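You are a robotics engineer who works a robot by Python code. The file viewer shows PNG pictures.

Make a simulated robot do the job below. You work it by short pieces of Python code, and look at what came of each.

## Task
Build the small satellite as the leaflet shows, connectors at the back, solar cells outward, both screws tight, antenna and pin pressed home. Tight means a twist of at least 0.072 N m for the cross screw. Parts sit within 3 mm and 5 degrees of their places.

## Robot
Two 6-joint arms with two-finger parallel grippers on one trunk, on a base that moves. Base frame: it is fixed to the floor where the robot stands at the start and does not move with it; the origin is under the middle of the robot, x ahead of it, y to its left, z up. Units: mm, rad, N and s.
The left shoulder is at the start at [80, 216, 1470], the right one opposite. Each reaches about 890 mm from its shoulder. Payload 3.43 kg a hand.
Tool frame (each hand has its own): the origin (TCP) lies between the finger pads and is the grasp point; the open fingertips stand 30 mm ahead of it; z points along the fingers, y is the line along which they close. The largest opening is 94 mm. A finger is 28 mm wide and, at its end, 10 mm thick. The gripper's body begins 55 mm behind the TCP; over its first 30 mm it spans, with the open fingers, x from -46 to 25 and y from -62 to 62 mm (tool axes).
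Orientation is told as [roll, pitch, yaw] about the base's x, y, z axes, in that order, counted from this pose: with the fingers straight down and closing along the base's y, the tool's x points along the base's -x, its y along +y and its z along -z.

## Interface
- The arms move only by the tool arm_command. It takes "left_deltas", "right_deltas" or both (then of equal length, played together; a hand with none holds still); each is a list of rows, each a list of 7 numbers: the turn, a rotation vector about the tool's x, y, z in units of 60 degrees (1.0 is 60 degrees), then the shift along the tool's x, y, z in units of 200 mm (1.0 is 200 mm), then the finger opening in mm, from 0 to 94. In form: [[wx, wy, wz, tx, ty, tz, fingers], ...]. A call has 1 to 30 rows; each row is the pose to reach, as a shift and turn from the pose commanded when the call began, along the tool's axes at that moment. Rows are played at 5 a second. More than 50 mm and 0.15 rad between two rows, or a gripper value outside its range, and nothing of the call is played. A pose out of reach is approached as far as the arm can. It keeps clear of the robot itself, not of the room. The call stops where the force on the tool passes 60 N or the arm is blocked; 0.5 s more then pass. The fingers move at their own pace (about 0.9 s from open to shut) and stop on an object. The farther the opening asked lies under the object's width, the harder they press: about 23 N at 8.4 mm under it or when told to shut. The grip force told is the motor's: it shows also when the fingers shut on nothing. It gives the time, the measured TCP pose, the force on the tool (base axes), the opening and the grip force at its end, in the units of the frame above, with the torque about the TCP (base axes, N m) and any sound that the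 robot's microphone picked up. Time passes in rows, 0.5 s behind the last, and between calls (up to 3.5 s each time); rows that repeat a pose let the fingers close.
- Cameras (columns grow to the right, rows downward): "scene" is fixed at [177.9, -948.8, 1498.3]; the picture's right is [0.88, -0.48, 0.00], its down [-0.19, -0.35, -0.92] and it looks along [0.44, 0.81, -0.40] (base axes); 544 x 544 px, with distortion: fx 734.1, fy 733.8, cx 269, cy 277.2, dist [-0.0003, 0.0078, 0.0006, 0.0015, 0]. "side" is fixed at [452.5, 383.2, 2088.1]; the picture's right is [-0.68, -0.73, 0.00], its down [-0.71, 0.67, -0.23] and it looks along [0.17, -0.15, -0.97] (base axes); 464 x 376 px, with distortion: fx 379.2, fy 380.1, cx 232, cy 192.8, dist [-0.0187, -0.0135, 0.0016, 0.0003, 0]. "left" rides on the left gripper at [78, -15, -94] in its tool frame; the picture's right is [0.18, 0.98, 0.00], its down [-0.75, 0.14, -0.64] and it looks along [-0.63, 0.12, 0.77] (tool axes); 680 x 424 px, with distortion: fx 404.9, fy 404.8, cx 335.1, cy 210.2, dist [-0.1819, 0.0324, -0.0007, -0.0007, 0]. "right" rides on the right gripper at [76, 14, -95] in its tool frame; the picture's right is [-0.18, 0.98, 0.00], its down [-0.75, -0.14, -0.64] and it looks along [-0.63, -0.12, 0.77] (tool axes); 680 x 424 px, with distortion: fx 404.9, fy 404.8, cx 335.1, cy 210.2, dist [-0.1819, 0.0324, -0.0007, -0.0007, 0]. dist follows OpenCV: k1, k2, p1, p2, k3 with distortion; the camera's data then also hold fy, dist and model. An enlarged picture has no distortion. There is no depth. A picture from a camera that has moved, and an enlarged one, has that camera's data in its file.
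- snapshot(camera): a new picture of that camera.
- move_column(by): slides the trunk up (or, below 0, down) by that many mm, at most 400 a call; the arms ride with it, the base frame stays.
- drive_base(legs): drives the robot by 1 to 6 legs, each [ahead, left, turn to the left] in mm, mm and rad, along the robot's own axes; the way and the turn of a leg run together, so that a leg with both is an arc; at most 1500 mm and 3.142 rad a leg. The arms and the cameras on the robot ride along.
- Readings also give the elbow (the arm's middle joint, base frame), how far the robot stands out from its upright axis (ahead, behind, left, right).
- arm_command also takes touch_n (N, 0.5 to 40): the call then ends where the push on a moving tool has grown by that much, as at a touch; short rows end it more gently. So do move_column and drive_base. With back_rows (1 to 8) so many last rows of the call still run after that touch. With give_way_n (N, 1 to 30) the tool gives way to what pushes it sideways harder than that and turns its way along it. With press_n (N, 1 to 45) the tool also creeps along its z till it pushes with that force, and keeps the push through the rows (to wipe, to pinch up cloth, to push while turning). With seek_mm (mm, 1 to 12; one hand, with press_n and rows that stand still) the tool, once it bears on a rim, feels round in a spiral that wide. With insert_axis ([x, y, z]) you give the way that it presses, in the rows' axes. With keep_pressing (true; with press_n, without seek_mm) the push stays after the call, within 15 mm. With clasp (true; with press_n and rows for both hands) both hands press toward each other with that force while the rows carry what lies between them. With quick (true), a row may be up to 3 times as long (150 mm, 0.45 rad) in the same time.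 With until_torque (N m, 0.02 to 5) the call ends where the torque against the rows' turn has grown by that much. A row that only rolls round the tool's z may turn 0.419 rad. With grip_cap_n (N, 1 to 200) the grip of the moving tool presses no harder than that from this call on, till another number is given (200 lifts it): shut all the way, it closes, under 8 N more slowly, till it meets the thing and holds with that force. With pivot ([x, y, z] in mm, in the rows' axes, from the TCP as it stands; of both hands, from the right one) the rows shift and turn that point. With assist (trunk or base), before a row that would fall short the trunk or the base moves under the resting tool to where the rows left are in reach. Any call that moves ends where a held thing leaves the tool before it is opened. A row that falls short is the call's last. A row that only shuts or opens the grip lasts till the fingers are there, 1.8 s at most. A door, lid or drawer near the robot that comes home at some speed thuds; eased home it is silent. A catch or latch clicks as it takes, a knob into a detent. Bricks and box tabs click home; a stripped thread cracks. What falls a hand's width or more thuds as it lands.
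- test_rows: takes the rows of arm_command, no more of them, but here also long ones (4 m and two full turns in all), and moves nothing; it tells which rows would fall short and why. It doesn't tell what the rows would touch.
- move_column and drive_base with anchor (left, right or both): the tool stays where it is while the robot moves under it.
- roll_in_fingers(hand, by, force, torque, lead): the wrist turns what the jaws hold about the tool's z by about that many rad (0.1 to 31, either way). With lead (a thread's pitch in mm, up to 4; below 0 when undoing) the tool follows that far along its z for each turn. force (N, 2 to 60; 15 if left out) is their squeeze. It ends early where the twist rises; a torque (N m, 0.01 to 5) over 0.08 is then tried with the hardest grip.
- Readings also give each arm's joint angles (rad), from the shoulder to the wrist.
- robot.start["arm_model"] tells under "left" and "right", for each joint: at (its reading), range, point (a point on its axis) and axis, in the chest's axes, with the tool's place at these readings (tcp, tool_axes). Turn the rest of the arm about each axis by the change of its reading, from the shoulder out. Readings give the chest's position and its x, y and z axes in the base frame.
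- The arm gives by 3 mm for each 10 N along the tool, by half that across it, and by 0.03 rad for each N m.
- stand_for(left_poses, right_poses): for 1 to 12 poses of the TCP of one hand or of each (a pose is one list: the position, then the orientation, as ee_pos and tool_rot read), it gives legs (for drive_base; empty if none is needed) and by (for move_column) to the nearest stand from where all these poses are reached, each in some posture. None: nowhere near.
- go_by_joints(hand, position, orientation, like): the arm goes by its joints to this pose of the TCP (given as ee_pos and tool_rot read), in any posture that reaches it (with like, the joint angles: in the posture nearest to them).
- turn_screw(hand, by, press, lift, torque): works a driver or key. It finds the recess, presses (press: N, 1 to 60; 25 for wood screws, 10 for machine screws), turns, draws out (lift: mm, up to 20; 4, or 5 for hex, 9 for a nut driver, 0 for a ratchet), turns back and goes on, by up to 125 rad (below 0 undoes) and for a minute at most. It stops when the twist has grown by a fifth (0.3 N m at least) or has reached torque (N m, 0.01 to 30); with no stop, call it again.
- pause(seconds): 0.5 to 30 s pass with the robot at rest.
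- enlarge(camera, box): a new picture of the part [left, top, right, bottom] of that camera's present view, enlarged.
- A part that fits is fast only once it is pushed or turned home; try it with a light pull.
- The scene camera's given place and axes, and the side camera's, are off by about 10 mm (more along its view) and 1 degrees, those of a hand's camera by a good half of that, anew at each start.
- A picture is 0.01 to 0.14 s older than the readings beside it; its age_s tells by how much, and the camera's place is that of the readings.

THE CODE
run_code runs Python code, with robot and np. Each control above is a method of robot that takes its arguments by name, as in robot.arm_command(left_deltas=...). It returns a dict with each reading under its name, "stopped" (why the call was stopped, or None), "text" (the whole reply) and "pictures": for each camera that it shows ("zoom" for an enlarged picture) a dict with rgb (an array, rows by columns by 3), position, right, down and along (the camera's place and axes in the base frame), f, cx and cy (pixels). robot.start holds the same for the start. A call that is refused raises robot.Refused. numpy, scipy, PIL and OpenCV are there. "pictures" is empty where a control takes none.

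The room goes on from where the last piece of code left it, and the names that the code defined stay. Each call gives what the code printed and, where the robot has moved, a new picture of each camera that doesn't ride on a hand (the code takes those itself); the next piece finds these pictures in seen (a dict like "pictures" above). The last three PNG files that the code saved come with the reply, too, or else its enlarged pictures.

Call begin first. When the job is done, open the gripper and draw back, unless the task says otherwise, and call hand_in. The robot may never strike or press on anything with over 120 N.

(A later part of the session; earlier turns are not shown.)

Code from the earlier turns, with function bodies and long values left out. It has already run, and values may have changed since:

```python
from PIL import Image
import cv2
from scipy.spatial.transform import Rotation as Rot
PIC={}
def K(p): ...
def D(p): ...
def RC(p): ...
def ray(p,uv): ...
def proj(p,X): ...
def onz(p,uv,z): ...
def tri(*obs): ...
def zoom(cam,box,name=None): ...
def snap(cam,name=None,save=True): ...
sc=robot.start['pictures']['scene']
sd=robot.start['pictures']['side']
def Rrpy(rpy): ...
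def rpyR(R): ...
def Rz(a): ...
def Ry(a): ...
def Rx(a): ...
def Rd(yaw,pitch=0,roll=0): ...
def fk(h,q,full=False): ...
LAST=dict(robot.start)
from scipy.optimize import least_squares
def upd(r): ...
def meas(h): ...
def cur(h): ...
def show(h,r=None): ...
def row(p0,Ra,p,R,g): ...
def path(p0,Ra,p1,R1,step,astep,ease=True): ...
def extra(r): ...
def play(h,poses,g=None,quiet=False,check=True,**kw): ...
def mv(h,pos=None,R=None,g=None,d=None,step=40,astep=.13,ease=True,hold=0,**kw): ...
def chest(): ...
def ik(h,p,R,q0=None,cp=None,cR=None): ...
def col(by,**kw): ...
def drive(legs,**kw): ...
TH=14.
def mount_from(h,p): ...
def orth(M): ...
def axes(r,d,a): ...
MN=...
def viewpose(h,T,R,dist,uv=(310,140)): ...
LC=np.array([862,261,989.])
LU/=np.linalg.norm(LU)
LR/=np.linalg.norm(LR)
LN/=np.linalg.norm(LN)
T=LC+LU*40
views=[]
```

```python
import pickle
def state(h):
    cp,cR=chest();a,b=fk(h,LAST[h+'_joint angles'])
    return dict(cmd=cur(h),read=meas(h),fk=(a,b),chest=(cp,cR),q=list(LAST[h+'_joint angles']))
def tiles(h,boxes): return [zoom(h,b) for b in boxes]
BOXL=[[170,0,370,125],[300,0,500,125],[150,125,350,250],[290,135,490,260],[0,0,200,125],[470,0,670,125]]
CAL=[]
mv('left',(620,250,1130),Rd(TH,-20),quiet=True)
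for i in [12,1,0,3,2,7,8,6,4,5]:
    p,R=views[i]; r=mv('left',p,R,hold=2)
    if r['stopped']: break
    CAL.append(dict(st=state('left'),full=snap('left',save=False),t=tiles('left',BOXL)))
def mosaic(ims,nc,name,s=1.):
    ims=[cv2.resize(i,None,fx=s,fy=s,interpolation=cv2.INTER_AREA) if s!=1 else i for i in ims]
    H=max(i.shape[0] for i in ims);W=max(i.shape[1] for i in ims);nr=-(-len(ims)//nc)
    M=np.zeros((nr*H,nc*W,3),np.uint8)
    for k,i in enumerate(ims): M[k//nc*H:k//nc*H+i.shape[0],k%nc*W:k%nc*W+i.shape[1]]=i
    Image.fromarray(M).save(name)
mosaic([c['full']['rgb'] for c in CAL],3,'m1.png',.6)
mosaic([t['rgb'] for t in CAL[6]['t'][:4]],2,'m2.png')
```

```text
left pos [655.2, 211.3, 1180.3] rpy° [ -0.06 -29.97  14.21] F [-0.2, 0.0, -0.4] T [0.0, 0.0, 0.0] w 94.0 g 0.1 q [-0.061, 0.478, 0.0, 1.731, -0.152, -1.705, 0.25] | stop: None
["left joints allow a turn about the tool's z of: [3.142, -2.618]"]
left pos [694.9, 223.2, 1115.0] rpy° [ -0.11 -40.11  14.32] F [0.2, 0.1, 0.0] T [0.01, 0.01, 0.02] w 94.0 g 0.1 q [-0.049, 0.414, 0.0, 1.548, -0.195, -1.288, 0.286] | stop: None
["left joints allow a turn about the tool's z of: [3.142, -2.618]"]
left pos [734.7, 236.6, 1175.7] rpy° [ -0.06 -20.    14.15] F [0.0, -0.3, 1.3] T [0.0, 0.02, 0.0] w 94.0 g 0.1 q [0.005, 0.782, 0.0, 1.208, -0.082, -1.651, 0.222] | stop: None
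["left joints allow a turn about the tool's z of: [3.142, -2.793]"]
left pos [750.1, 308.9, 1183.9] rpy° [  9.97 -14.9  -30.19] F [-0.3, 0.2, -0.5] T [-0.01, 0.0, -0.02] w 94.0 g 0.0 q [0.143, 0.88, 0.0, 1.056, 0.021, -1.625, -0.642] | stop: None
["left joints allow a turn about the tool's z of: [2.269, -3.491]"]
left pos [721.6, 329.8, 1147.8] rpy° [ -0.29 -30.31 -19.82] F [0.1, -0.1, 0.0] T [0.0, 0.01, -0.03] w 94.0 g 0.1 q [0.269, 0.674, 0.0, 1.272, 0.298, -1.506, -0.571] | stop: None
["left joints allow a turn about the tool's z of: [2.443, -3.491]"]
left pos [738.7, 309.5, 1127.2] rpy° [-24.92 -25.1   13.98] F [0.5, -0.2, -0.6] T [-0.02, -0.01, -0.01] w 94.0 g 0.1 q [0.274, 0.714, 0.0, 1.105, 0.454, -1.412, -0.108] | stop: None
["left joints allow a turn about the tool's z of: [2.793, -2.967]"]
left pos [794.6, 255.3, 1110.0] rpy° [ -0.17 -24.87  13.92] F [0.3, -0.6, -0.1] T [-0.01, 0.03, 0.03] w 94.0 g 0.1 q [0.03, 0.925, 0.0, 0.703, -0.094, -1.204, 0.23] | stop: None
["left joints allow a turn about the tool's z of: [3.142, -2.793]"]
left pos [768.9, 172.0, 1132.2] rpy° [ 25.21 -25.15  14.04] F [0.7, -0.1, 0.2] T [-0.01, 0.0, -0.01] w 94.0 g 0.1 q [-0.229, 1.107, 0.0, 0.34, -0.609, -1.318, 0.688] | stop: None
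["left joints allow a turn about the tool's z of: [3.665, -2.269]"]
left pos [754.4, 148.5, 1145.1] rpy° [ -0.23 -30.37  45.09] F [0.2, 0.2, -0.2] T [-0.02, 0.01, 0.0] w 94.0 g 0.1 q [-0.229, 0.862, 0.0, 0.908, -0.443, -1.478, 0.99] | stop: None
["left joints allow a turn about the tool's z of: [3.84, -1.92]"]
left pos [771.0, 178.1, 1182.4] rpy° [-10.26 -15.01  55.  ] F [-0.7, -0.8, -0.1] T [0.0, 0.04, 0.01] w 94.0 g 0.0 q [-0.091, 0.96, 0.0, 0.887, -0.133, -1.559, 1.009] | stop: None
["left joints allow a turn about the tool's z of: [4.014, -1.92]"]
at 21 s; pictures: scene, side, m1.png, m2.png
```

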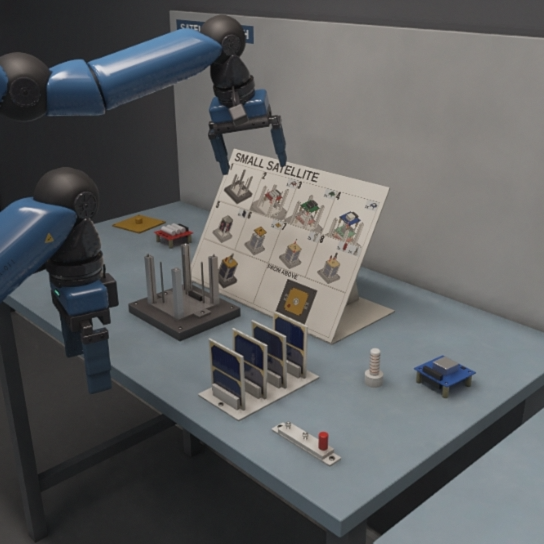

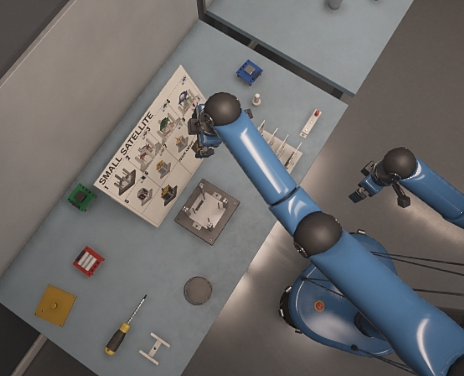

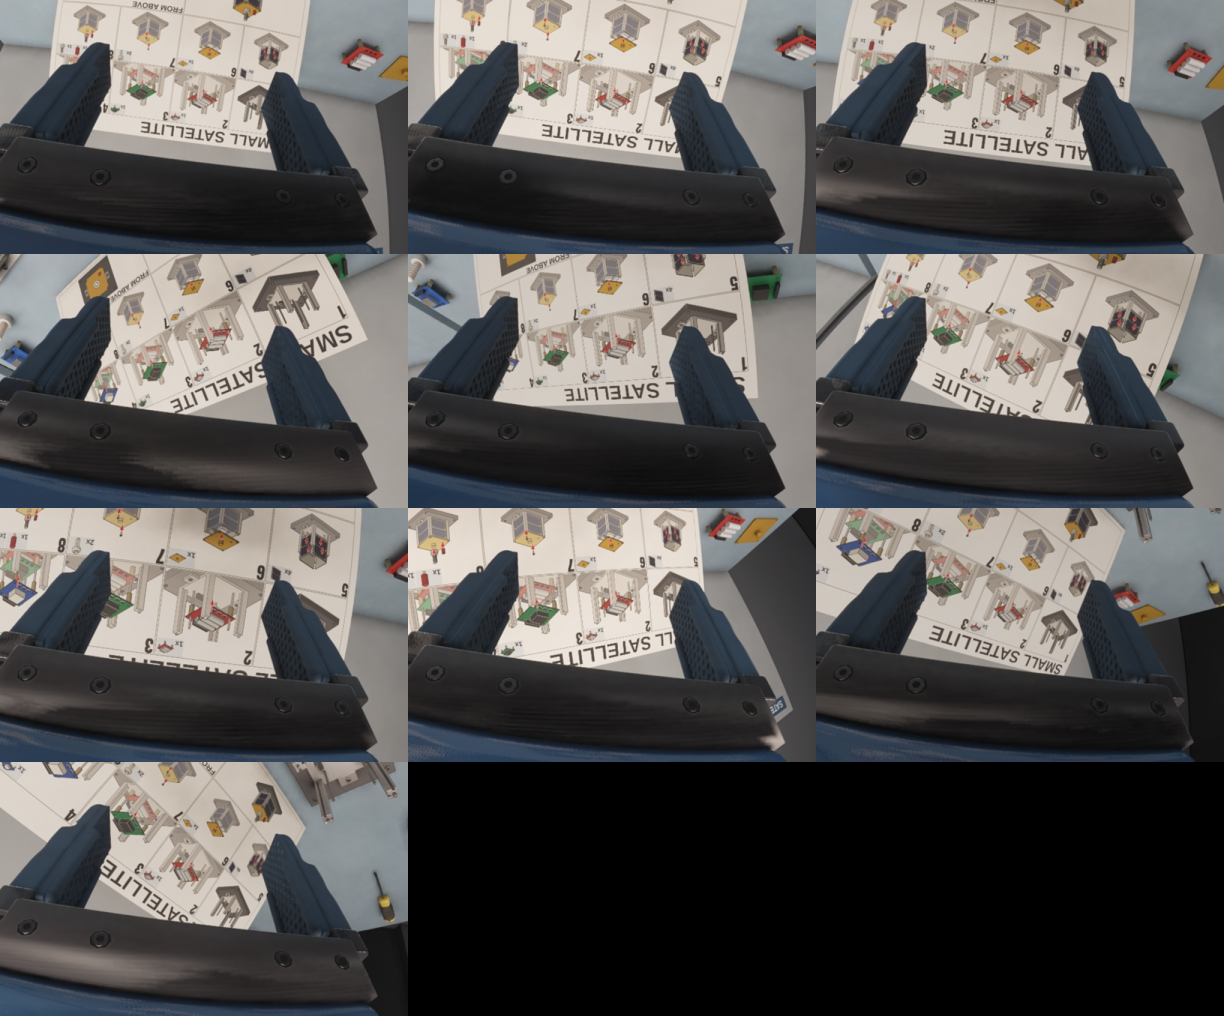

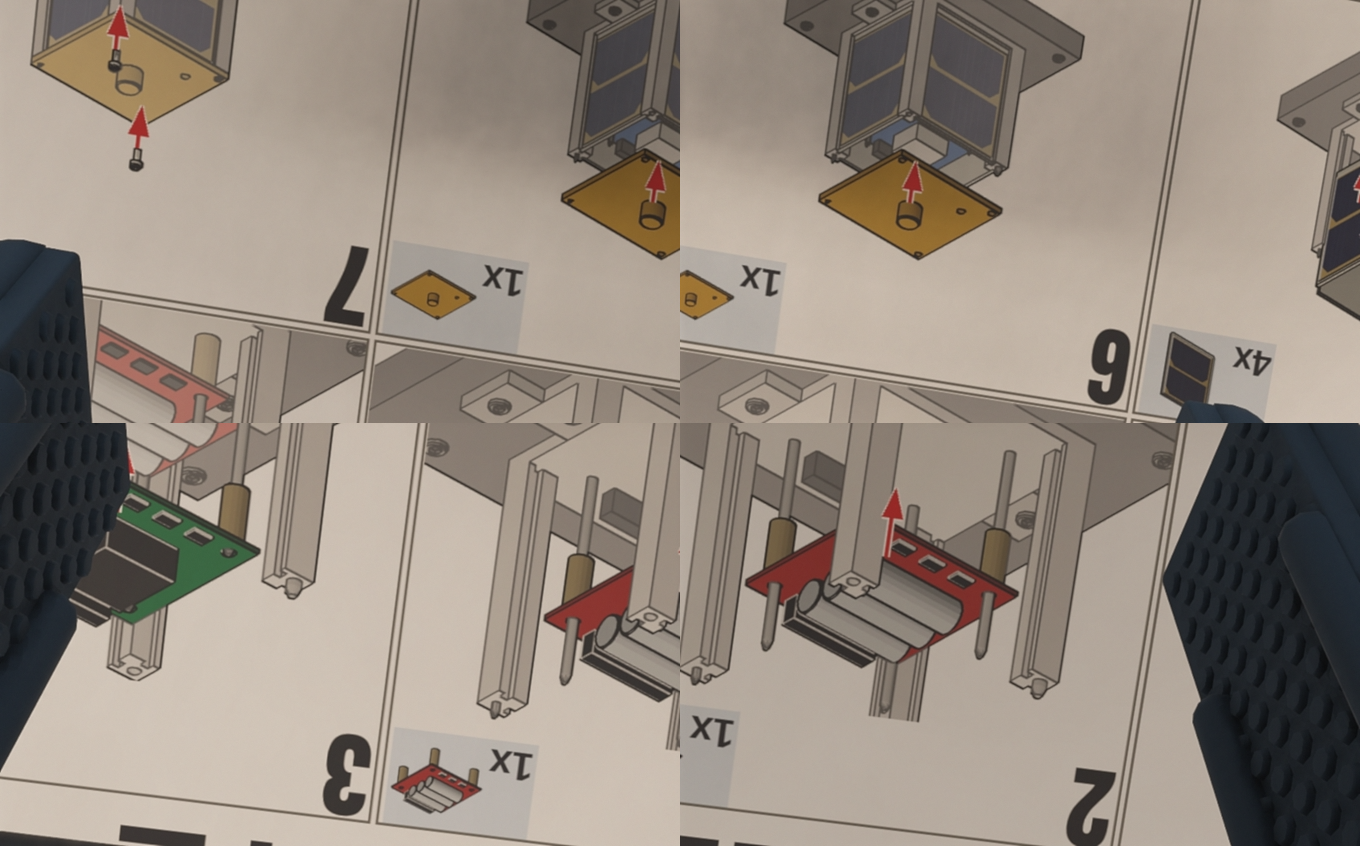

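```python
c=CAL[0]
for p in [c['full'],c['t'][0],c['t'][4]]: print({k:v for k,v in p.items() if k!='rgb'})
def gmask(h):
    m=np.full((424,680),255,np.uint8)
    if h=='left':
        cv2.fillPoly(m,[np.array([(0,195),(95,100),(150,62),(190,64),(192,150),(150,240),(455,275),(430,180),(455,112),(490,118),(535,165),(600,275),(680,380),(680,424),(0,424)])],0)
    else:
        cv2.fillPoly(m,[np.array([(0,370),(60,290),(115,190),(175,128),(205,128),(230,200),(195,320),(525,285),(478,165),(480,78),(520,78),(580,122),(680,240),(680,424),(0,424)])],0)
    return m
SC=3.;PW,PH=int(460*SC),int(340*SC)
def plane_pts(uv): 
    uv=np.asarray(uv,float); return LC+np.outer((uv[:,0]-PW/2)/SC,LR)-np.outer((uv[:,1]-PH/2)/SC,LU)
gy,gx=np.mgrid[0:PH,0:PW];PP=plane_pts(np.c_[gx.ravel(),gy.ravel()])
def pj(p,X):
    Xc=(X-np.array(p['position']))@RC(p);x=Xc[:,0]/Xc[:,2];y=Xc[:,1]/Xc[:,2];d=D(p);r2=x*x+y*y
    k=1+d[0]*r2+d[1]*r2*r2
    xd=x*k+2*d[2]*x*y+d[3]*(r2+2*x*x);yd=y*k+d[2]*(r2+2*y*y)+2*d[3]*x*y
    Kk=K(p);u=Kk[0,0]*xd+Kk[0,2];v=Kk[1,1]*yd+Kk[1,2];u[Xc[:,2]<=0]=-1e4;u[r2>2.5]=-1e4
    return u,v
def rect(c,h):
    out=np.zeros((PH,PW),np.uint8);ok=np.zeros((PH,PW),bool)
    for t in c['t'][::-1]:
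        u,v=pj(t,PP);u=u.reshape(PH,PW).astype('f4');v=v.reshape(PH,PW).astype('f4')
        im=cv2.remap(cv2.cvtColor(t['rgb'],cv2.COLOR_RGB2GRAY),u,v,cv2.INTER_LINEAR);m=(u>2)&(u<677)&(v>2)&(v<421)
        if m.sum()>100: im=np.clip(im*(190/np.percentile(im[m],85)),0,255).astype(np.uint8)
        out[m]=im[m];ok|=m
    u,v=pj(c['full'],PP);g=cv2.remap(gmask(h),u.reshape(PH,PW).astype('f4'),v.reshape(PH,PW).astype('f4'),cv2.INTER_NEAREST)
    ok&=g>0; return out,cv2.erode(ok.astype(np.uint8)*255,np.ones((15,15)))
RE=[rect(c,'left') for c in CAL]
mosaic([np.dstack([a]*3) for a,b in RE[:4]],2,'m1.png',.5)
```

```text
{'position': array([ 547.7,  169. , 1220. ]), 'right': array([-0.39,  0.91, -0.09]), 'down': array([0.29, 0.22, 0.93]), 'along': array([ 0.87,  0.34, -0.35]), 'f': 404.9, 'cx': 335.1, 'cy': 210.2, 'fy': 404.8, 'dist': array([-0.18,  0.03, -0.  , -0.  ,  0.  ]), 'model': 'radial', 'age_s': 0.032}
{'position': array([ 547.7,  169. , 1220. ]), 'right': array([-0.39,  0.91, -0.09]), 'down': array([0.29, 0.22, 0.93]), 'along': array([ 0.87,  0.34, -0.35]), 'f': 1195.5, 'cx': 551.4, 'cy': 677.3, 'age_s': 0.032}
{'position': array([ 547.7,  169. , 1220. ]), 'right': array([-0.39,  0.91, -0.09]), 'down': array([0.29, 0.22, 0.93]), 'along': array([ 0.87,  0.34, -0.35]), 'f': 990.7, 'cx': 1018.5, 'cy': 637.7, 'age_s': 0.032}
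at 21 s; pictures: m1.png
```

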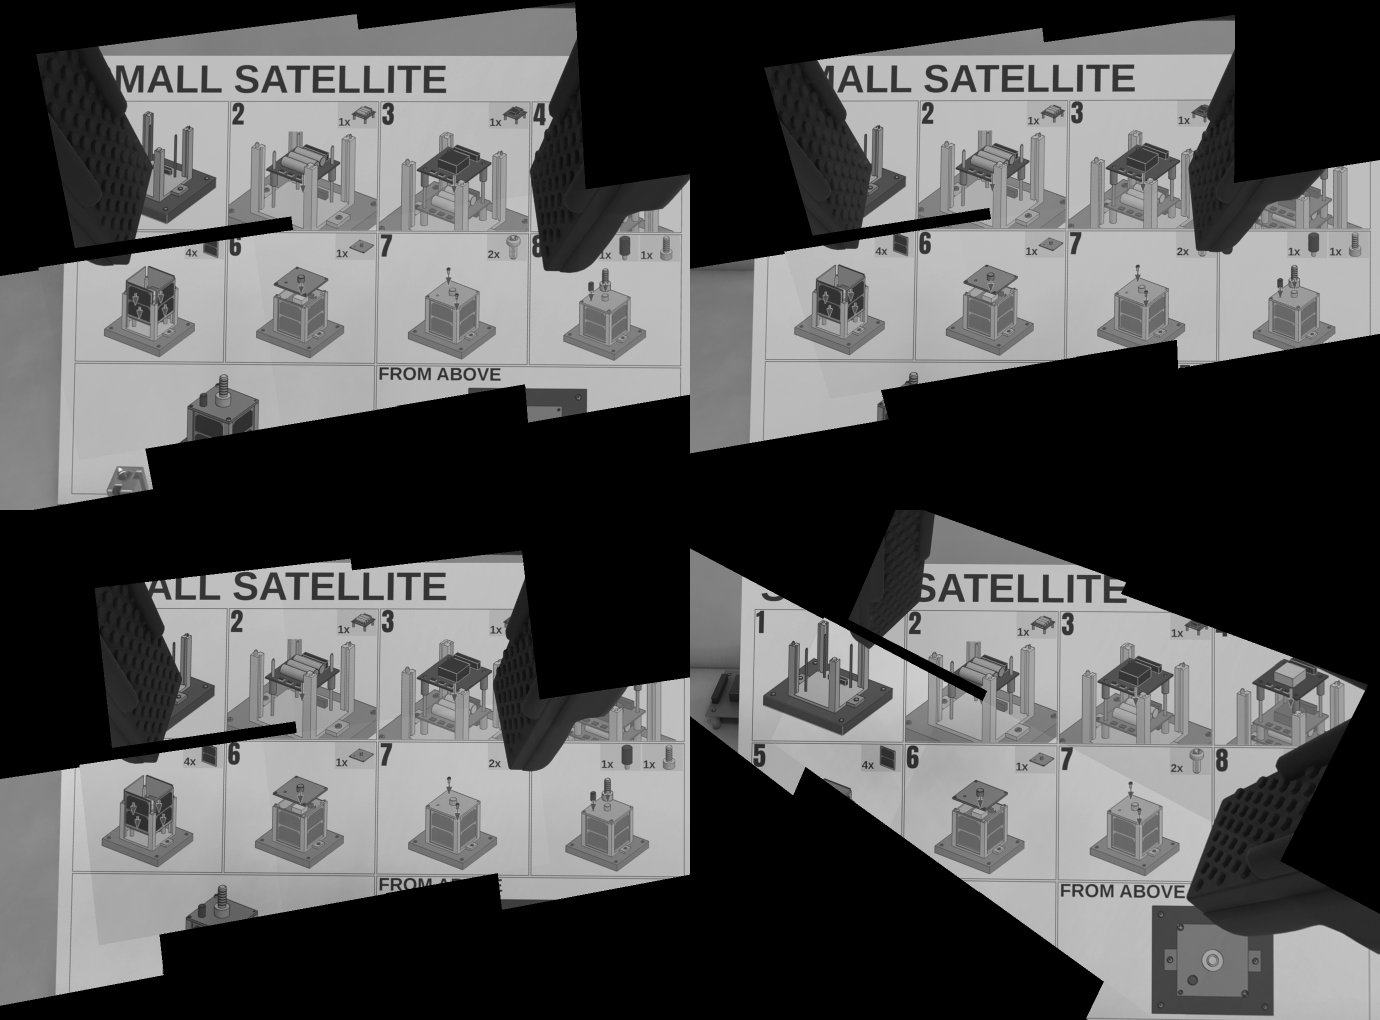

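```python
from scipy.sparse import lil_matrix
sift=cv2.SIFT_create()
def hp(a): 
    a=a.astype('f4');return np.clip(128+110*(cv2.GaussianBlur(a,(0,0),1.0)/(cv2.GaussianBlur(a,(0,0),6)+5)-1)*2,0,255).astype(np.uint8)
def homog(a,ma,b,mb):
    k1,d1=sift.detectAndCompute(a,ma);k2,d2=sift.detectAndCompute(b,mb)
    ms=[m for m,n in cv2.BFMatcher().knnMatch(d1,d2,k=2) if m.distance<.8*n.distance and np.hypot(*(np.subtract(k1[m.queryIdx].pt,k2[m.trainIdx].pt)))<90]
    H,inl=cv2.findHomography(np.float32([k1[m.queryIdx].pt for m in ms]),np.float32([k2[m.trainIdx].pt for m in ms]),cv2.RANSAC,1.5); return H,int(inl.sum())
ref,refm=RE[2][0].copy(),RE[2][1].copy()
inside=np.zeros((PH,PW),np.uint8);inside[125:1000,145:1370]=255
for a,m in RE:
    H,n=homog(a,m,ref,refm);w=cv2.warpPerspective(a,H,(PW,PH));wm=cv2.warpPerspective(m,H,(PW,PH),flags=cv2.INTER_NEAREST)
    new=(wm>0)&(refm==0);ref[new]=w[new];refm[new]=255
FP=cv2.goodFeaturesToTrack(ref,500,.03,14,mask=cv2.erode(refm&inside,np.ones((15,15))),blockSize=9)
def observe(c,re):
    a,m=re;H,n=homog(a,m,ref,refm);w=cv2.warpPerspective(a,H,(PW,PH));wm=cv2.erode(cv2.warpPerspective(m,H,(PW,PH),flags=cv2.INTER_NEAREST),np.ones((21,21)))
    p1,st,er=cv2.calcOpticalFlowPyrLK(hp(ref),hp(w),FP,None,winSize=(25,25),maxLevel=1)
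    p1=p1[:,0];ii=np.clip(np.round(p1).astype(int),0,[PW-1,PH-1])
    ok=(st[:,0]>0)&(wm[ii[:,1],ii[:,0]]>0)&(np.linalg.norm(p1-FP[:,0],axis=1)<3)&(er[:,0]<18)
    q=cv2.perspectiveTransform(p1[ok][None],np.linalg.inv(H))[0]
    Xc=(plane_pts(q)-c['full']['position'])@RC(c['full'])
    return np.where(ok)[0],Xc[:,:2]/Xc[:,2:]
OB=[observe(c,re) for c,re in zip(CAL,RE)];print([len(o[0]) for o in OB])
P2=np.c_[(FP[:,0,0]-PW/2)/SC,-(FP[:,0,1]-PH/2)/SC];LM=np.array([LR,np.cross(LN,LR),LN]).T
# free BA in the plane's frame
def ba(CAL,OB,P2):
    x0=[]
    for c in CAL:
        x0+=list(Rot.from_matrix(LM.T@RC(c['full'])).as_rotvec()*300)+list(LM.T@(c['full']['position']-LC))
    n=len(CAL);x0=np.r_[x0,P2.ravel()]
    def f(x):
        P=np.c_[x[6*n:].reshape(-1,2),np.zeros(len(P2))];o=[]
        for i,(id_,uv) in enumerate(OB):
            Xc=(P[id_]-x[6*i+3:6*i+6])@Rot.from_rotvec(x[6*i:6*i+3]/300).as_matrix();o.append(((Xc[:,:2]/Xc[:,2:]-uv)*405).ravel())
        o.append((x[6*n:]-P2.ravel())*.003);return np.concatenate(o)
    m=len(f(x0));S=lil_matrix((m,len(x0)),dtype=int);k=0
    for i,(id_,uv) in enumerate(OB):
        for j in id_:
            S[k:k+2,6*i:6*i+6]=1;S[k:k+2,6*n+2*j:6*n+2*j+2]=1;k+=2
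    for j in range(P2.size): S[k+j,6*n+j]=1
    from scipy.optimize._numdiff import approx_derivative,group_columns
    import scipy.sparse as sp,scipy.sparse.linalg as sl
    x=x0.copy();g=group_columns(S)
    for it in range(15):
        r=f(x);J=approx_derivative(f,x,method='2-point',abs_step=1e-5,sparsity=(S,g));w=1/(1+(r/(.15 if it>3 else 20))**2)
        A=J.T@sp.diags(w)@J;x=x-sl.spsolve((A+1e-7*sp.eye(len(x))).tocsc(),J.T@(w*r))
    r=f(x)[:k];print('res med',np.median(abs(r)),'rms',r.std())
    return [(x[6*i+3:6*i+6],Rot.from_rotvec(x[6*i:6*i+3]/300).as_matrix()) for i in range(n)],x[6*n:].reshape(-1,2)
VP,P2f=ba(CAL,OB,P2)
def handeye(h,VP,TP,scale=True):
    t0,Rm0=MN[h]
    def unpack(x): return t0+x[:3],Rm0@Rot.from_rotvec(x[3:6]).as_matrix(),LC+x[6:9],LM@Rot.from_rotvec(x[9:12]).as_matrix(),1+x[12]
    def f(x):
        t,Rm,lc,lm,s=unpack(x);o=[]
        for (cp,cR),(p,R) in zip(VP,TP):
            Rt=lm@cR@Rm.T;pt=lc+s*lm@cp-Rt@t
            o.append(np.r_[pt-p,400*Rot.from_matrix(Rt@R.T).as_rotvec()])
        return np.concatenate(o)
    s=least_squares(f,np.zeros(13),x_scale=[1]*3+[.003]*3+[1]*3+[.003]*4);r=f(s.x).reshape(-1,6)
    cov=np.linalg.inv(s.jac.T@s.jac)*r.var()
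    print(' dt',s.x[:3],'+-',np.sqrt(np.diag(cov))[:3],'dR°',np.degrees(s.x[3:6]),'scale',round(s.x[12],4),'rms pos',r[:,:3].std(0),'rot°',np.degrees(r[:,3:].std(0)/400))
    return unpack(s.x),r
CH0=np.array([0,0,1505.])
src={'cmd':[c['st']['cmd'] for c in CAL],'read':[c['st']['read'] for c in CAL],'fk':[(CH0+c['st']['fk'][0],c['st']['fk'][1]) for c in CAL],
 'cam':[(c['full']['position']-RC(c['full'])@MN['left'][1].T@MN['left'][0],RC(c['full'])@MN['left'][1].T) for c in CAL]}
HE={}
for k in src: print(k);HE[k]=handeye('left',VP,src[k])
print(np.array([c['st']['chest'][0] for c in CAL]))
```

```text
[350, 291, 296, 302, 281, 254, 187, 270, 327, 284]
res med 0.010870696979417817 rms 0.023646753566511122
cmd
 dt [-9.11  8.95 -3.11] +- [1.26 0.81 2.24] dR° [-0.36 -0.14  0.14] scale -0.011 rms pos [0.64 0.9  0.7 ] rot° [0.13 0.12 0.11]
read
 dt [-8.75  6.51 -2.53] +- [0.76 0.48 1.34] dR° [-0.39  0.01  0.23] scale -0.0114 rms pos [0.4  0.6  0.64] rot° [0.05 0.04 0.08]
fk
 dt [-7.37  8.27 -2.  ] +- [0.6  0.38 1.06] dR° [-0.43 -0.03  0.28] scale -0.0115 rms pos [0.24 0.26 0.75] rot° [0.03 0.02 0.05]
cam
 dt [-8.53  7.01 -2.24] +- [0.62 0.4  1.1 ] dR° [-0.42  0.    0.17] scale -0.0181 rms pos [0.34 0.3  0.53] rot° [0.06 0.05 0.06]
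[[  -0.     0.1 1502.1]
 [  -0.2   -0.  1502.3]
 [   0.1    0.1 1502.3]
 [   0.3   -0.  1502.3]
 [   0.6   -0.5 1502.7]
 [   0.2   -0.3 1502.7]
 [  -1.1    0.5 1503.1]
 [   0.6   -0.5 1505.9]
 [   0.6   -0.5 1505.9]
 [   0.6   -0.7 1505.9]]
at 21 s; pictures: none, as the robot has not moved
```

```python
MT={'left':(np.mean([HE[k][0][0] for k in('read','fk','fk','cam')],0),orth(np.mean([HE[k][0][1] for k in('read','fk','fk','cam')],0))),'right':MN['right']}
print(MT['left'])
def toolcam(h,p):
    q=dict(p);t,Rm=MT[h];q.update(position=t,right=Rm[:,0],down=Rm[:,1],along=Rm[:,2]);return q
def mark(p,X,col=(255,0,0),im=None,r=3):
    im=p['rgb'].copy() if im is None else im
    for u in np.atleast_2d(proj(p,X)):
        if np.all(np.abs(u)<5000): cv2.circle(im,(int(round(u[0]*16)),int(round(u[1]*16))),int(r*16),col,1,cv2.LINE_AA,4)
    return im
def gam(im,g=.6): return (255*(im/255.)**g).astype(np.uint8)
tips=[(x,y,30) for x in(-14,14) for y in(-47,47,-57,57)]
z1=toolcam('left',zoom('left',[60,50,260,175]));z2=toolcam('left',zoom('left',[380,90,580,215]))
mosaic([mark(z1,tips,im=gam(z1['rgb'])),mark(z2,tips,im=gam(z2['rgb']))],2,'m1.png')
```

```text
(array([ 70.  ,  -7.49, -96.19]), array([[ 0.18, -0.75, -0.64],
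       [ 0.98,  0.14,  0.12],
       [-0.  , -0.65,  0.76]]))
at 21 s; pictures: m1.png
```

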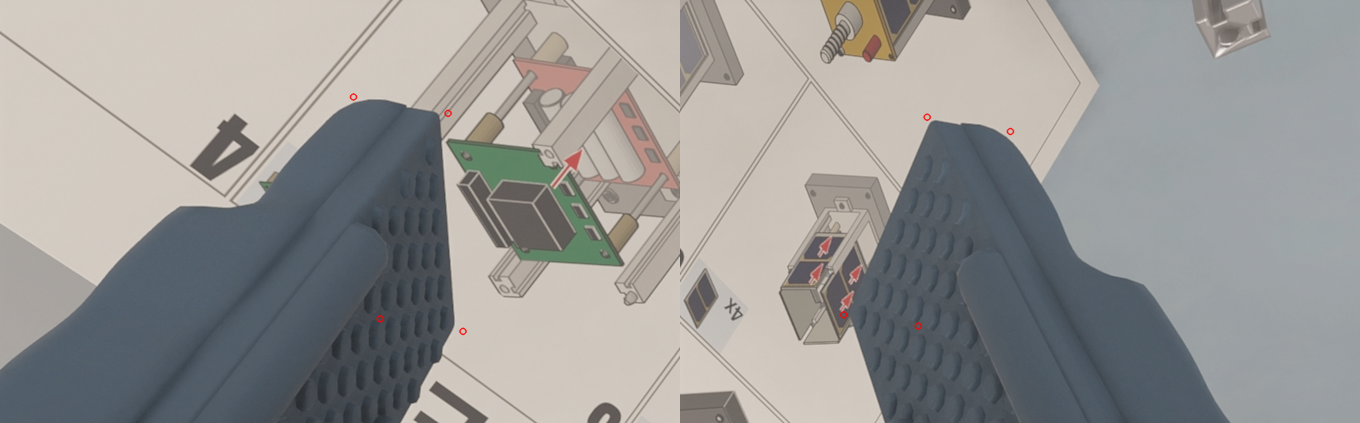

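```python
CHH=[c['st']['chest'][0] for c in CAL]
def chest_est():
    global CHH
    cp,cR=chest()
    if CHH and np.linalg.norm(cp-np.mean(CHH,0))>6: CHH=[]
    if not CHH or np.linalg.norm(cp-CHH[-1])>.15: CHH.append(cp)
    return np.mean(CHH,0),cR
_col,_drive=col,drive
def col(by,**kw):
    global CHH; CHH=[]; return _col(by,**kw)
def drive(legs,**kw):
    global CHH; CHH=[]; return _drive(legs,**kw)
def best(h,p=None):
    cp,cR=chest_est();a,b=fk(h,LAST[h+'_joint angles']);P=[cp+cR@a,meas(h)[0]];Rs=[cR@b,meas(h)[1]]
    if p is not None:
        Rc=RC(p)@MN[h][1].T;P.append(p['position']-Rc@MN[h][0]);Rs.append(Rc)
    return np.mean(P,0),orth(np.mean(Rs,0))
def wcam(h,p,pose=None):
    pt,Rt=pose or best(h,p);t,Rm=MT[h];M=Rt@Rm;q=dict(p)
    q.update(position=pt+Rt@t,right=M[:,0],down=M[:,1],along=M[:,2],pose=(pt,Rt),hand=h);return q
def hs(h,name=None):
    p=wcam(h,snap(h,save=False))
    if name: PIC[name]=p; Image.fromarray(p['rgb']).save(name+'.png')
    return p
def hz(h,box,name=None):
    p=wcam(h,zoom(h,box))
    if name: PIC[name]=p; Image.fromarray(p['rgb']).save(name+'.png')
    return p
def zat(h,X,w=110,name=None,full=None):
    full=full or hs(h);u=proj(full,X);hh=w*424/680
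    x0=np.clip(u[0]-w/2,0,680-w);y0=np.clip(u[1]-hh/2,0,424-hh)
    return hz(h,[x0,y0,x0+w,y0+hh],name)
def viewpose(h,T,R,dist,uv=(310,140)):
    t,Rm=MT[h]; n=np.array([(uv[0]-335.1)/404.9,(uv[1]-210.2)/404.9,1]);n/=np.linalg.norm(n)
    c=np.array(T,float)-dist*(R@Rm@n); return c-R@t
J0=np.array([665,290,965.])
jv=[]
for yaw,pit,rol,dist in [(14,0,0,230),(14,-20,0,230),(-35,0,0,230),(60,0,0,230),(104,0,-10,230),(-76,0,10,230),(165,15,0,230),(-140,15,0,230),(14,8,0,230)]:
    R=Rd(yaw,pit,rol);p=viewpose('left',J0,R,dist,(310,130));tip=p+R[:,2]*30
    q,e=ik('left',p,R,q0=[0,.6,0,1.2,0,-1.7,np.radians(yaw)*.9]);print((yaw,pit,rol),p,round(tip[2]),q,e);jv.append((p,R))
```

```text
(14, 0, 0) [ 623.7   280.28 1069.34] 1039 [ 0.12  0.59  0.    1.26  0.   -1.84  0.12] 0.0
(14, -20, 0) [ 591.55  272.27 1048.53] 1020 [ 0.09  0.27  0.    1.65 -0.05 -1.57  0.14] 0.0
(-35, 0, 0) [ 630.57  314.8  1069.34] 1039 [ 0.18  0.63  0.    1.19  0.   -1.81 -0.79] 0.0
(60, 0, 0) [ 643.3   253.54 1069.34] 1039 [ 0.07  0.64  0.    1.16  0.   -1.8   0.98] 0.0
(104, 0, -10) [ 657.15  244.31 1067.65] 1038 [ 0.04  0.57  0.    1.27 -0.04 -1.67  1.77] 0.0
(-76, 0, 10) [ 637.69  326.92 1067.85] 1038 [ 0.2   0.54  0.    1.32 -0.01 -1.69 -1.52] 0.0
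(165, 15, 0) [ 678.36  285.84 1076.76] 1048 [ 0.15  0.61  0.    1.22  0.1  -1.59  2.74] 0.0
(-140, 15, 0) [ 676.07  298.56 1076.76] 1048 [ 0.09  0.62  0.    1.2  -0.15 -1.6  -2.55] 0.0
(14, 8, 0) [ 638.19  283.89 1074.23] 1045 [ 0.13  0.74  0.    1.    0.02 -1.87  0.12] 0.0
at 21 s; pictures: none, as the robot has not moved
```

```python
mv('left',(690,240,1150),Rd(40,-10),quiet=True)
JV={}
for i in [0,2,5,0,3,4,6]:
    if i in JV: mv('left',*jv[i],quiet=True); continue
    r=mv('left',*jv[i],hold=2,quiet=True)
    if r['stopped']: print(r['text']);break
    JV[i]=dict(full=hs('left'),z=hz('left',[150,0,490,260]),t=[hz('left',b) for b in [[160,0,340,130],[310,0,490,130],[150,120,330,250],[300,130,480,260]]])
mosaic([JV[i]['z']['rgb'] for i in JV],2,'m1.png')
```

```text
at 41 s; pictures: scene, side, m1.png
```

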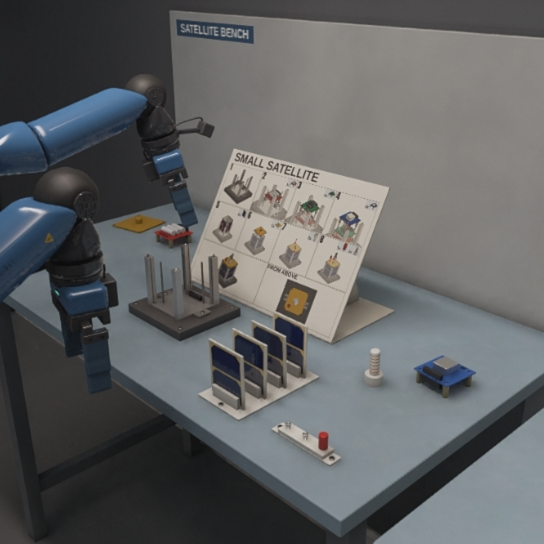

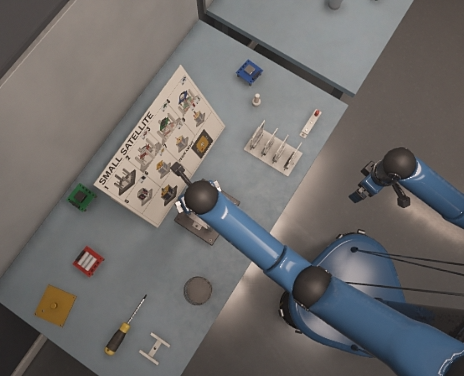

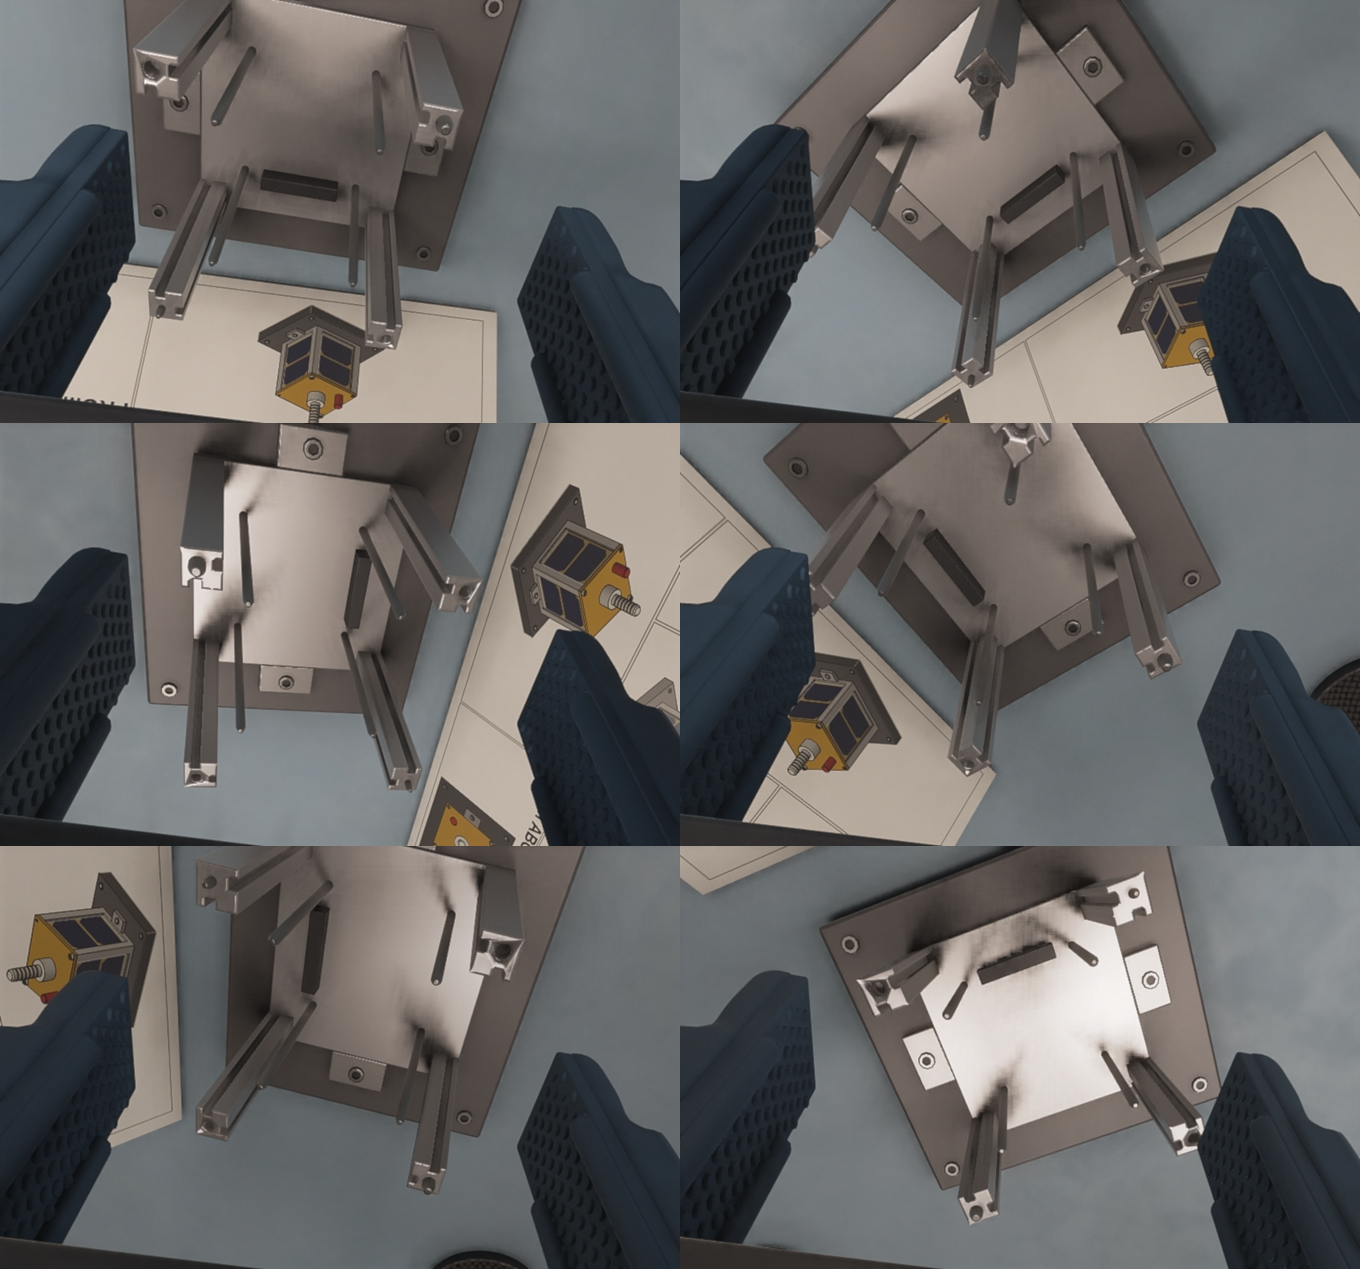

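```python
Z={i:JV[i]['z'] for i in JV}
ft={'rodFR':{0:(217,123),5:(240,307),6:(455,257),4:(437,134)},'rodFL':{0:(380,152),5:(248,180),6:(321,303),4:(400,275)},
'rodBR':{0:(214,264),5:(373,313),6:(414,114),4:(274,93)},'rodBL':{0:(353,284),5:(401,193),6:(267,168),4:(262,239)},
'clL':{0:(429,148),5:(313,25),6:(247,212),4:(356,226),2:(413,66),3:(393,204)},'clR':{0:(180,103),5:(287,258),6:(471,132),2:(230,216)},
'bFL':{0:(493,8),6:(272,321),4:(464,270),3:(511,156)},'bBL':{0:(424,253),5:(454,12),6:(170,96),2:(507,150)},'bFR':{5:(169,266),6:(520,237)},'bBR':{0:(160,212),3:(119,44)},
'pinFL':{0:(445,128),5:(196,148),6:(296,366),4:(428,341),3:(487,241)},'pinBR':{0:(161,317),5:(409,364),6:(454,45),4:(208,35)},
'holeFR':{0:(153,69),5:(197,353),6:(513,290),4:(502,102)},'holeBL':{0:(380,337),5:(464,172),6:(201,140),4:(211,280)}}
JF={}
for k,o in ft.items():
    JF[k],e=tri(*[(Z[i],uv) for i,uv in o.items()]);print(k,JF[k],e)
```

```text
rodFR [645.59 241.92 961.71] [0.88, 0.38, 0.59, 0.61]
rodFL [632.08 296.2  961.96] [0.25, 0.09, 0.4, 0.48]
rodBR [699.86 255.37 962.03] [1.1, 0.6, 0.42, 0.91]
rodBL [686.35 309.64 961.36] [0.34, 0.24, 0.31, 0.62]
clL [651.8  334.08 874.48] [0.92, 0.29, 0.65, 0.42, 0.61, 0.71]
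clR [681.04 217.62 874.66] [0.85, 0.43, 0.79, 0.75]
bFL [587.67 331.28 869.6 ] [0.49, 0.57, 0.44, 0.49]
bBL [710.06 362.07 868.64] [0.61, 0.5, 0.33, 0.11]
bFR [622.94 189.02 868.44] [0.08, 0.08]
bBR [744.75 220.71 868.53] [0.59, 0.59]
pinFL [611.59 308.29 976.58] [0.35, 0.49, 1.12, 0.31, 0.71]
pinBR [720.72 243.28 976.66] [1.12, 0.25, 0.23, 0.97]
holeFR [633.57 221.19 971.37] [0.52, 0.23, 0.21, 0.3]
holeBL [698.63 328.59 973.02] [1.15, 0.67, 0.89, 1.66]
at 41 s; pictures: none, as the robot has not moved
```

```python
JC=np.array([665.97,275.8,0]);JA=13.95
def jw(a,b=None,z=None):
    v=np.array(a if b is None else [a,b,z],float); return JC+v@Rz(np.radians(JA)).T
def wj(X): return (np.array(X,float)-JC)@Rz(np.radians(JA))
for k in JF: print(k,wj(JF[k]))
def ortho(ps,C,half=8,s=10,ang=None,grid=None,g=1.):
    # top-down crop on plane z=C[2]; picture up = +a (back), picture left = +b (left)
    if isinstance(ps,dict): ps=[ps]
    ang=np.radians(JA if ang is None else ang);hx,hy=(half,half) if np.isscalar(half) else half
    W,H=int(2*hx*s),int(2*hy*s);yy,xx=np.mgrid[0:H,0:W]
    X=np.array(C,float)+np.c_[-(yy.ravel()-(H-1)/2)/s,-(xx.ravel()-(W-1)/2)/s,np.zeros(W*H)]@Rz(ang).T
    out=np.zeros((H,W,3),np.uint8)
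    for p in sorted(ps,key=lambda p:p['f']):
        u,v=pj(p,X);u=u.reshape(H,W).astype('f4');v=v.reshape(H,W).astype('f4');h_,w_=p['rgb'].shape[:2]
        m=(u>0)&(u<w_-1)&(v>0)&(v<h_-1);out[m]=cv2.remap(p['rgb'],u,v,cv2.INTER_CUBIC)[m]
    if g!=1: out=gam(out,g)
    if grid:
        ov=out.copy()
        for k in range(-int(max(hx,hy)//grid),int(max(hx,hy)//grid)+1):
            c=(255,0,0) if k==0 else (0,255,255)
            x=int(round((W-1)/2+k*grid*s));y=int(round((H-1)/2+k*grid*s))
            cv2.line(ov,(x,0),(x,H),c,1);cv2.line(ov,(0,y),(W,y),c,1)
        out=cv2.addWeighted(out,.65,ov,.35,0)
    return out
def allp(v): return [v['z']]+v['t']
ims=[]
for i in JV:
    for P in [(-45,45,972),(-45,-45,972),(45,45,972),(45,-45,972),(0,60,874.5),(0,-60,874.5)]:
        ims.append(ortho(allp(JV[i]),jw(P),11,10,grid=5))
mosaic(ims,6,'m1.png')
```

```text
rodFR [-27.95 -27.97 961.71]
rodFL [-27.97  27.97 961.96]
rodBR [ 27.96 -28.   962.03]
rodBL [ 27.94  27.93 961.36]
clL [  0.29  59.97 874.48]
clR [  0.6  -60.09 874.66]
bFL [-62.62  72.72 869.6 ]
bBL [ 63.59  73.1  868.64]
bFR [-62.68 -73.85 868.44]
bBR [ 63.18 -72.46 868.53]
pinFL [-44.94  44.64 976.58]
pinBR [ 45.3  -44.76 976.66]
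holeFR [-44.61 -45.19 971.37]
holeBL [ 44.42  43.36 973.02]
at 41 s; pictures: m1.png
```

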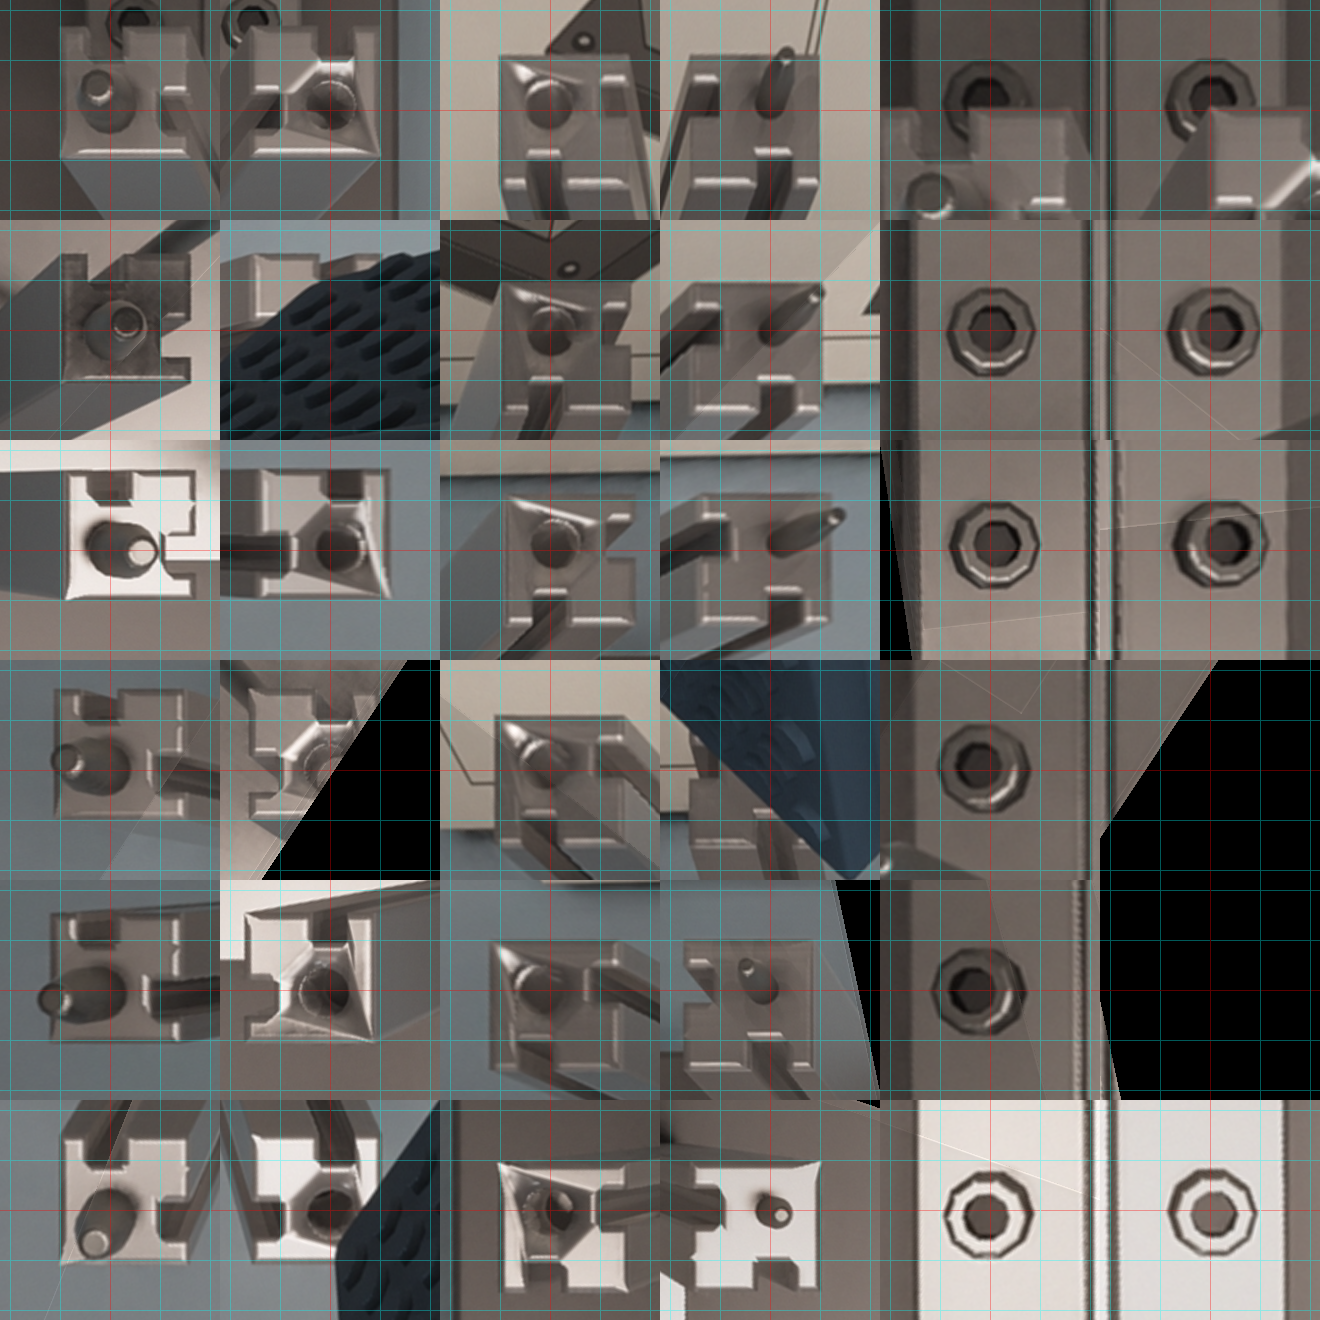

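```python
mv('left',(620,280,1090),Rd(TH,-10),quiet=True)
t,Rm,lc,lm,s=HE['read'][0]
for n,uv in [('TL',(150,108)),('BL',(116,1010))]:
    P=np.array([(uv[0]-PW/2)/SC,-(uv[1]-PH/2)/SC,0]);print(n,wj(lc+s*lm@P))
off=np.array([1,-13,0])
for n,uv,z in [('green',(82,196),875),('red',(88,259),875),('lid',(56,304),852),('cup',(198,290),930),('H',(154,349),860),('sd tip',(145,295),855),('sd end',(109,354),860),('tab edge1',(348,104),848),('tab edge2',(180,376),848),('wall1',(197,22),848),('wall2',(0,277),848),('tab left',(0,305),848),('tab left',(110,376),848),('blue',(249,71),875),('ant',(257,99),860),('pin',(317,113),875)]:
    print(n,wj(onz(sd,uv,z)+off))
def pose(p,R): return [float(v) for v in list(p)+list(rpyR(R))]
for n,P in [('green',(374,184,890)),('red',(237,337,890))]:
    r=robot.stand_for(left_poses=[pose(jw(P),Rd(TH)),pose(jw(P)+[0,0,80],Rd(TH))]);print(n,r['text'])
zoom('side',[300,190,464,376]);zoom('side',[40,150,140,240])
```

```text
TL [ 255.45  126.39 1112.96]
BL [106.61 132.07 855.49]
green [378.41 182.85 875.  ]
red [236.25 333.78 875.  ]
lid [243.9  503.92 852.  ]
cup [-112.72  218.93  930.  ]
H [-93.26 440.8  860.  ]
sd tip [ 23.4  327.35 855.  ]
sd end [ 13.37 527.58 860.  ]
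tab edge1 [-197.76 -596.24  848.  ]
tab edge2 [-203.08  463.51  848.  ]
wall1 [ 443.1  -582.39  848.  ]
wall2 [450.91 540.01 848.  ]
tab left [394.21 606.68 848.  ]
tab left [-24.82 580.12 848.  ]
blue [ 160.3  -500.02  875.  ]
ant [  81.95 -430.17  860.  ]
pin [-123.56 -491.52  875.  ]
green legs: [[300.0, 150.0, 0.0], [0.0, 0.0, -0.262]]
by: -200.0
red legs: [[300.0, 300.0, 0.0]]
by: -100.0
at 48 s; pictures: scene, side, 164_zoom.png, 165_zoom.png
```

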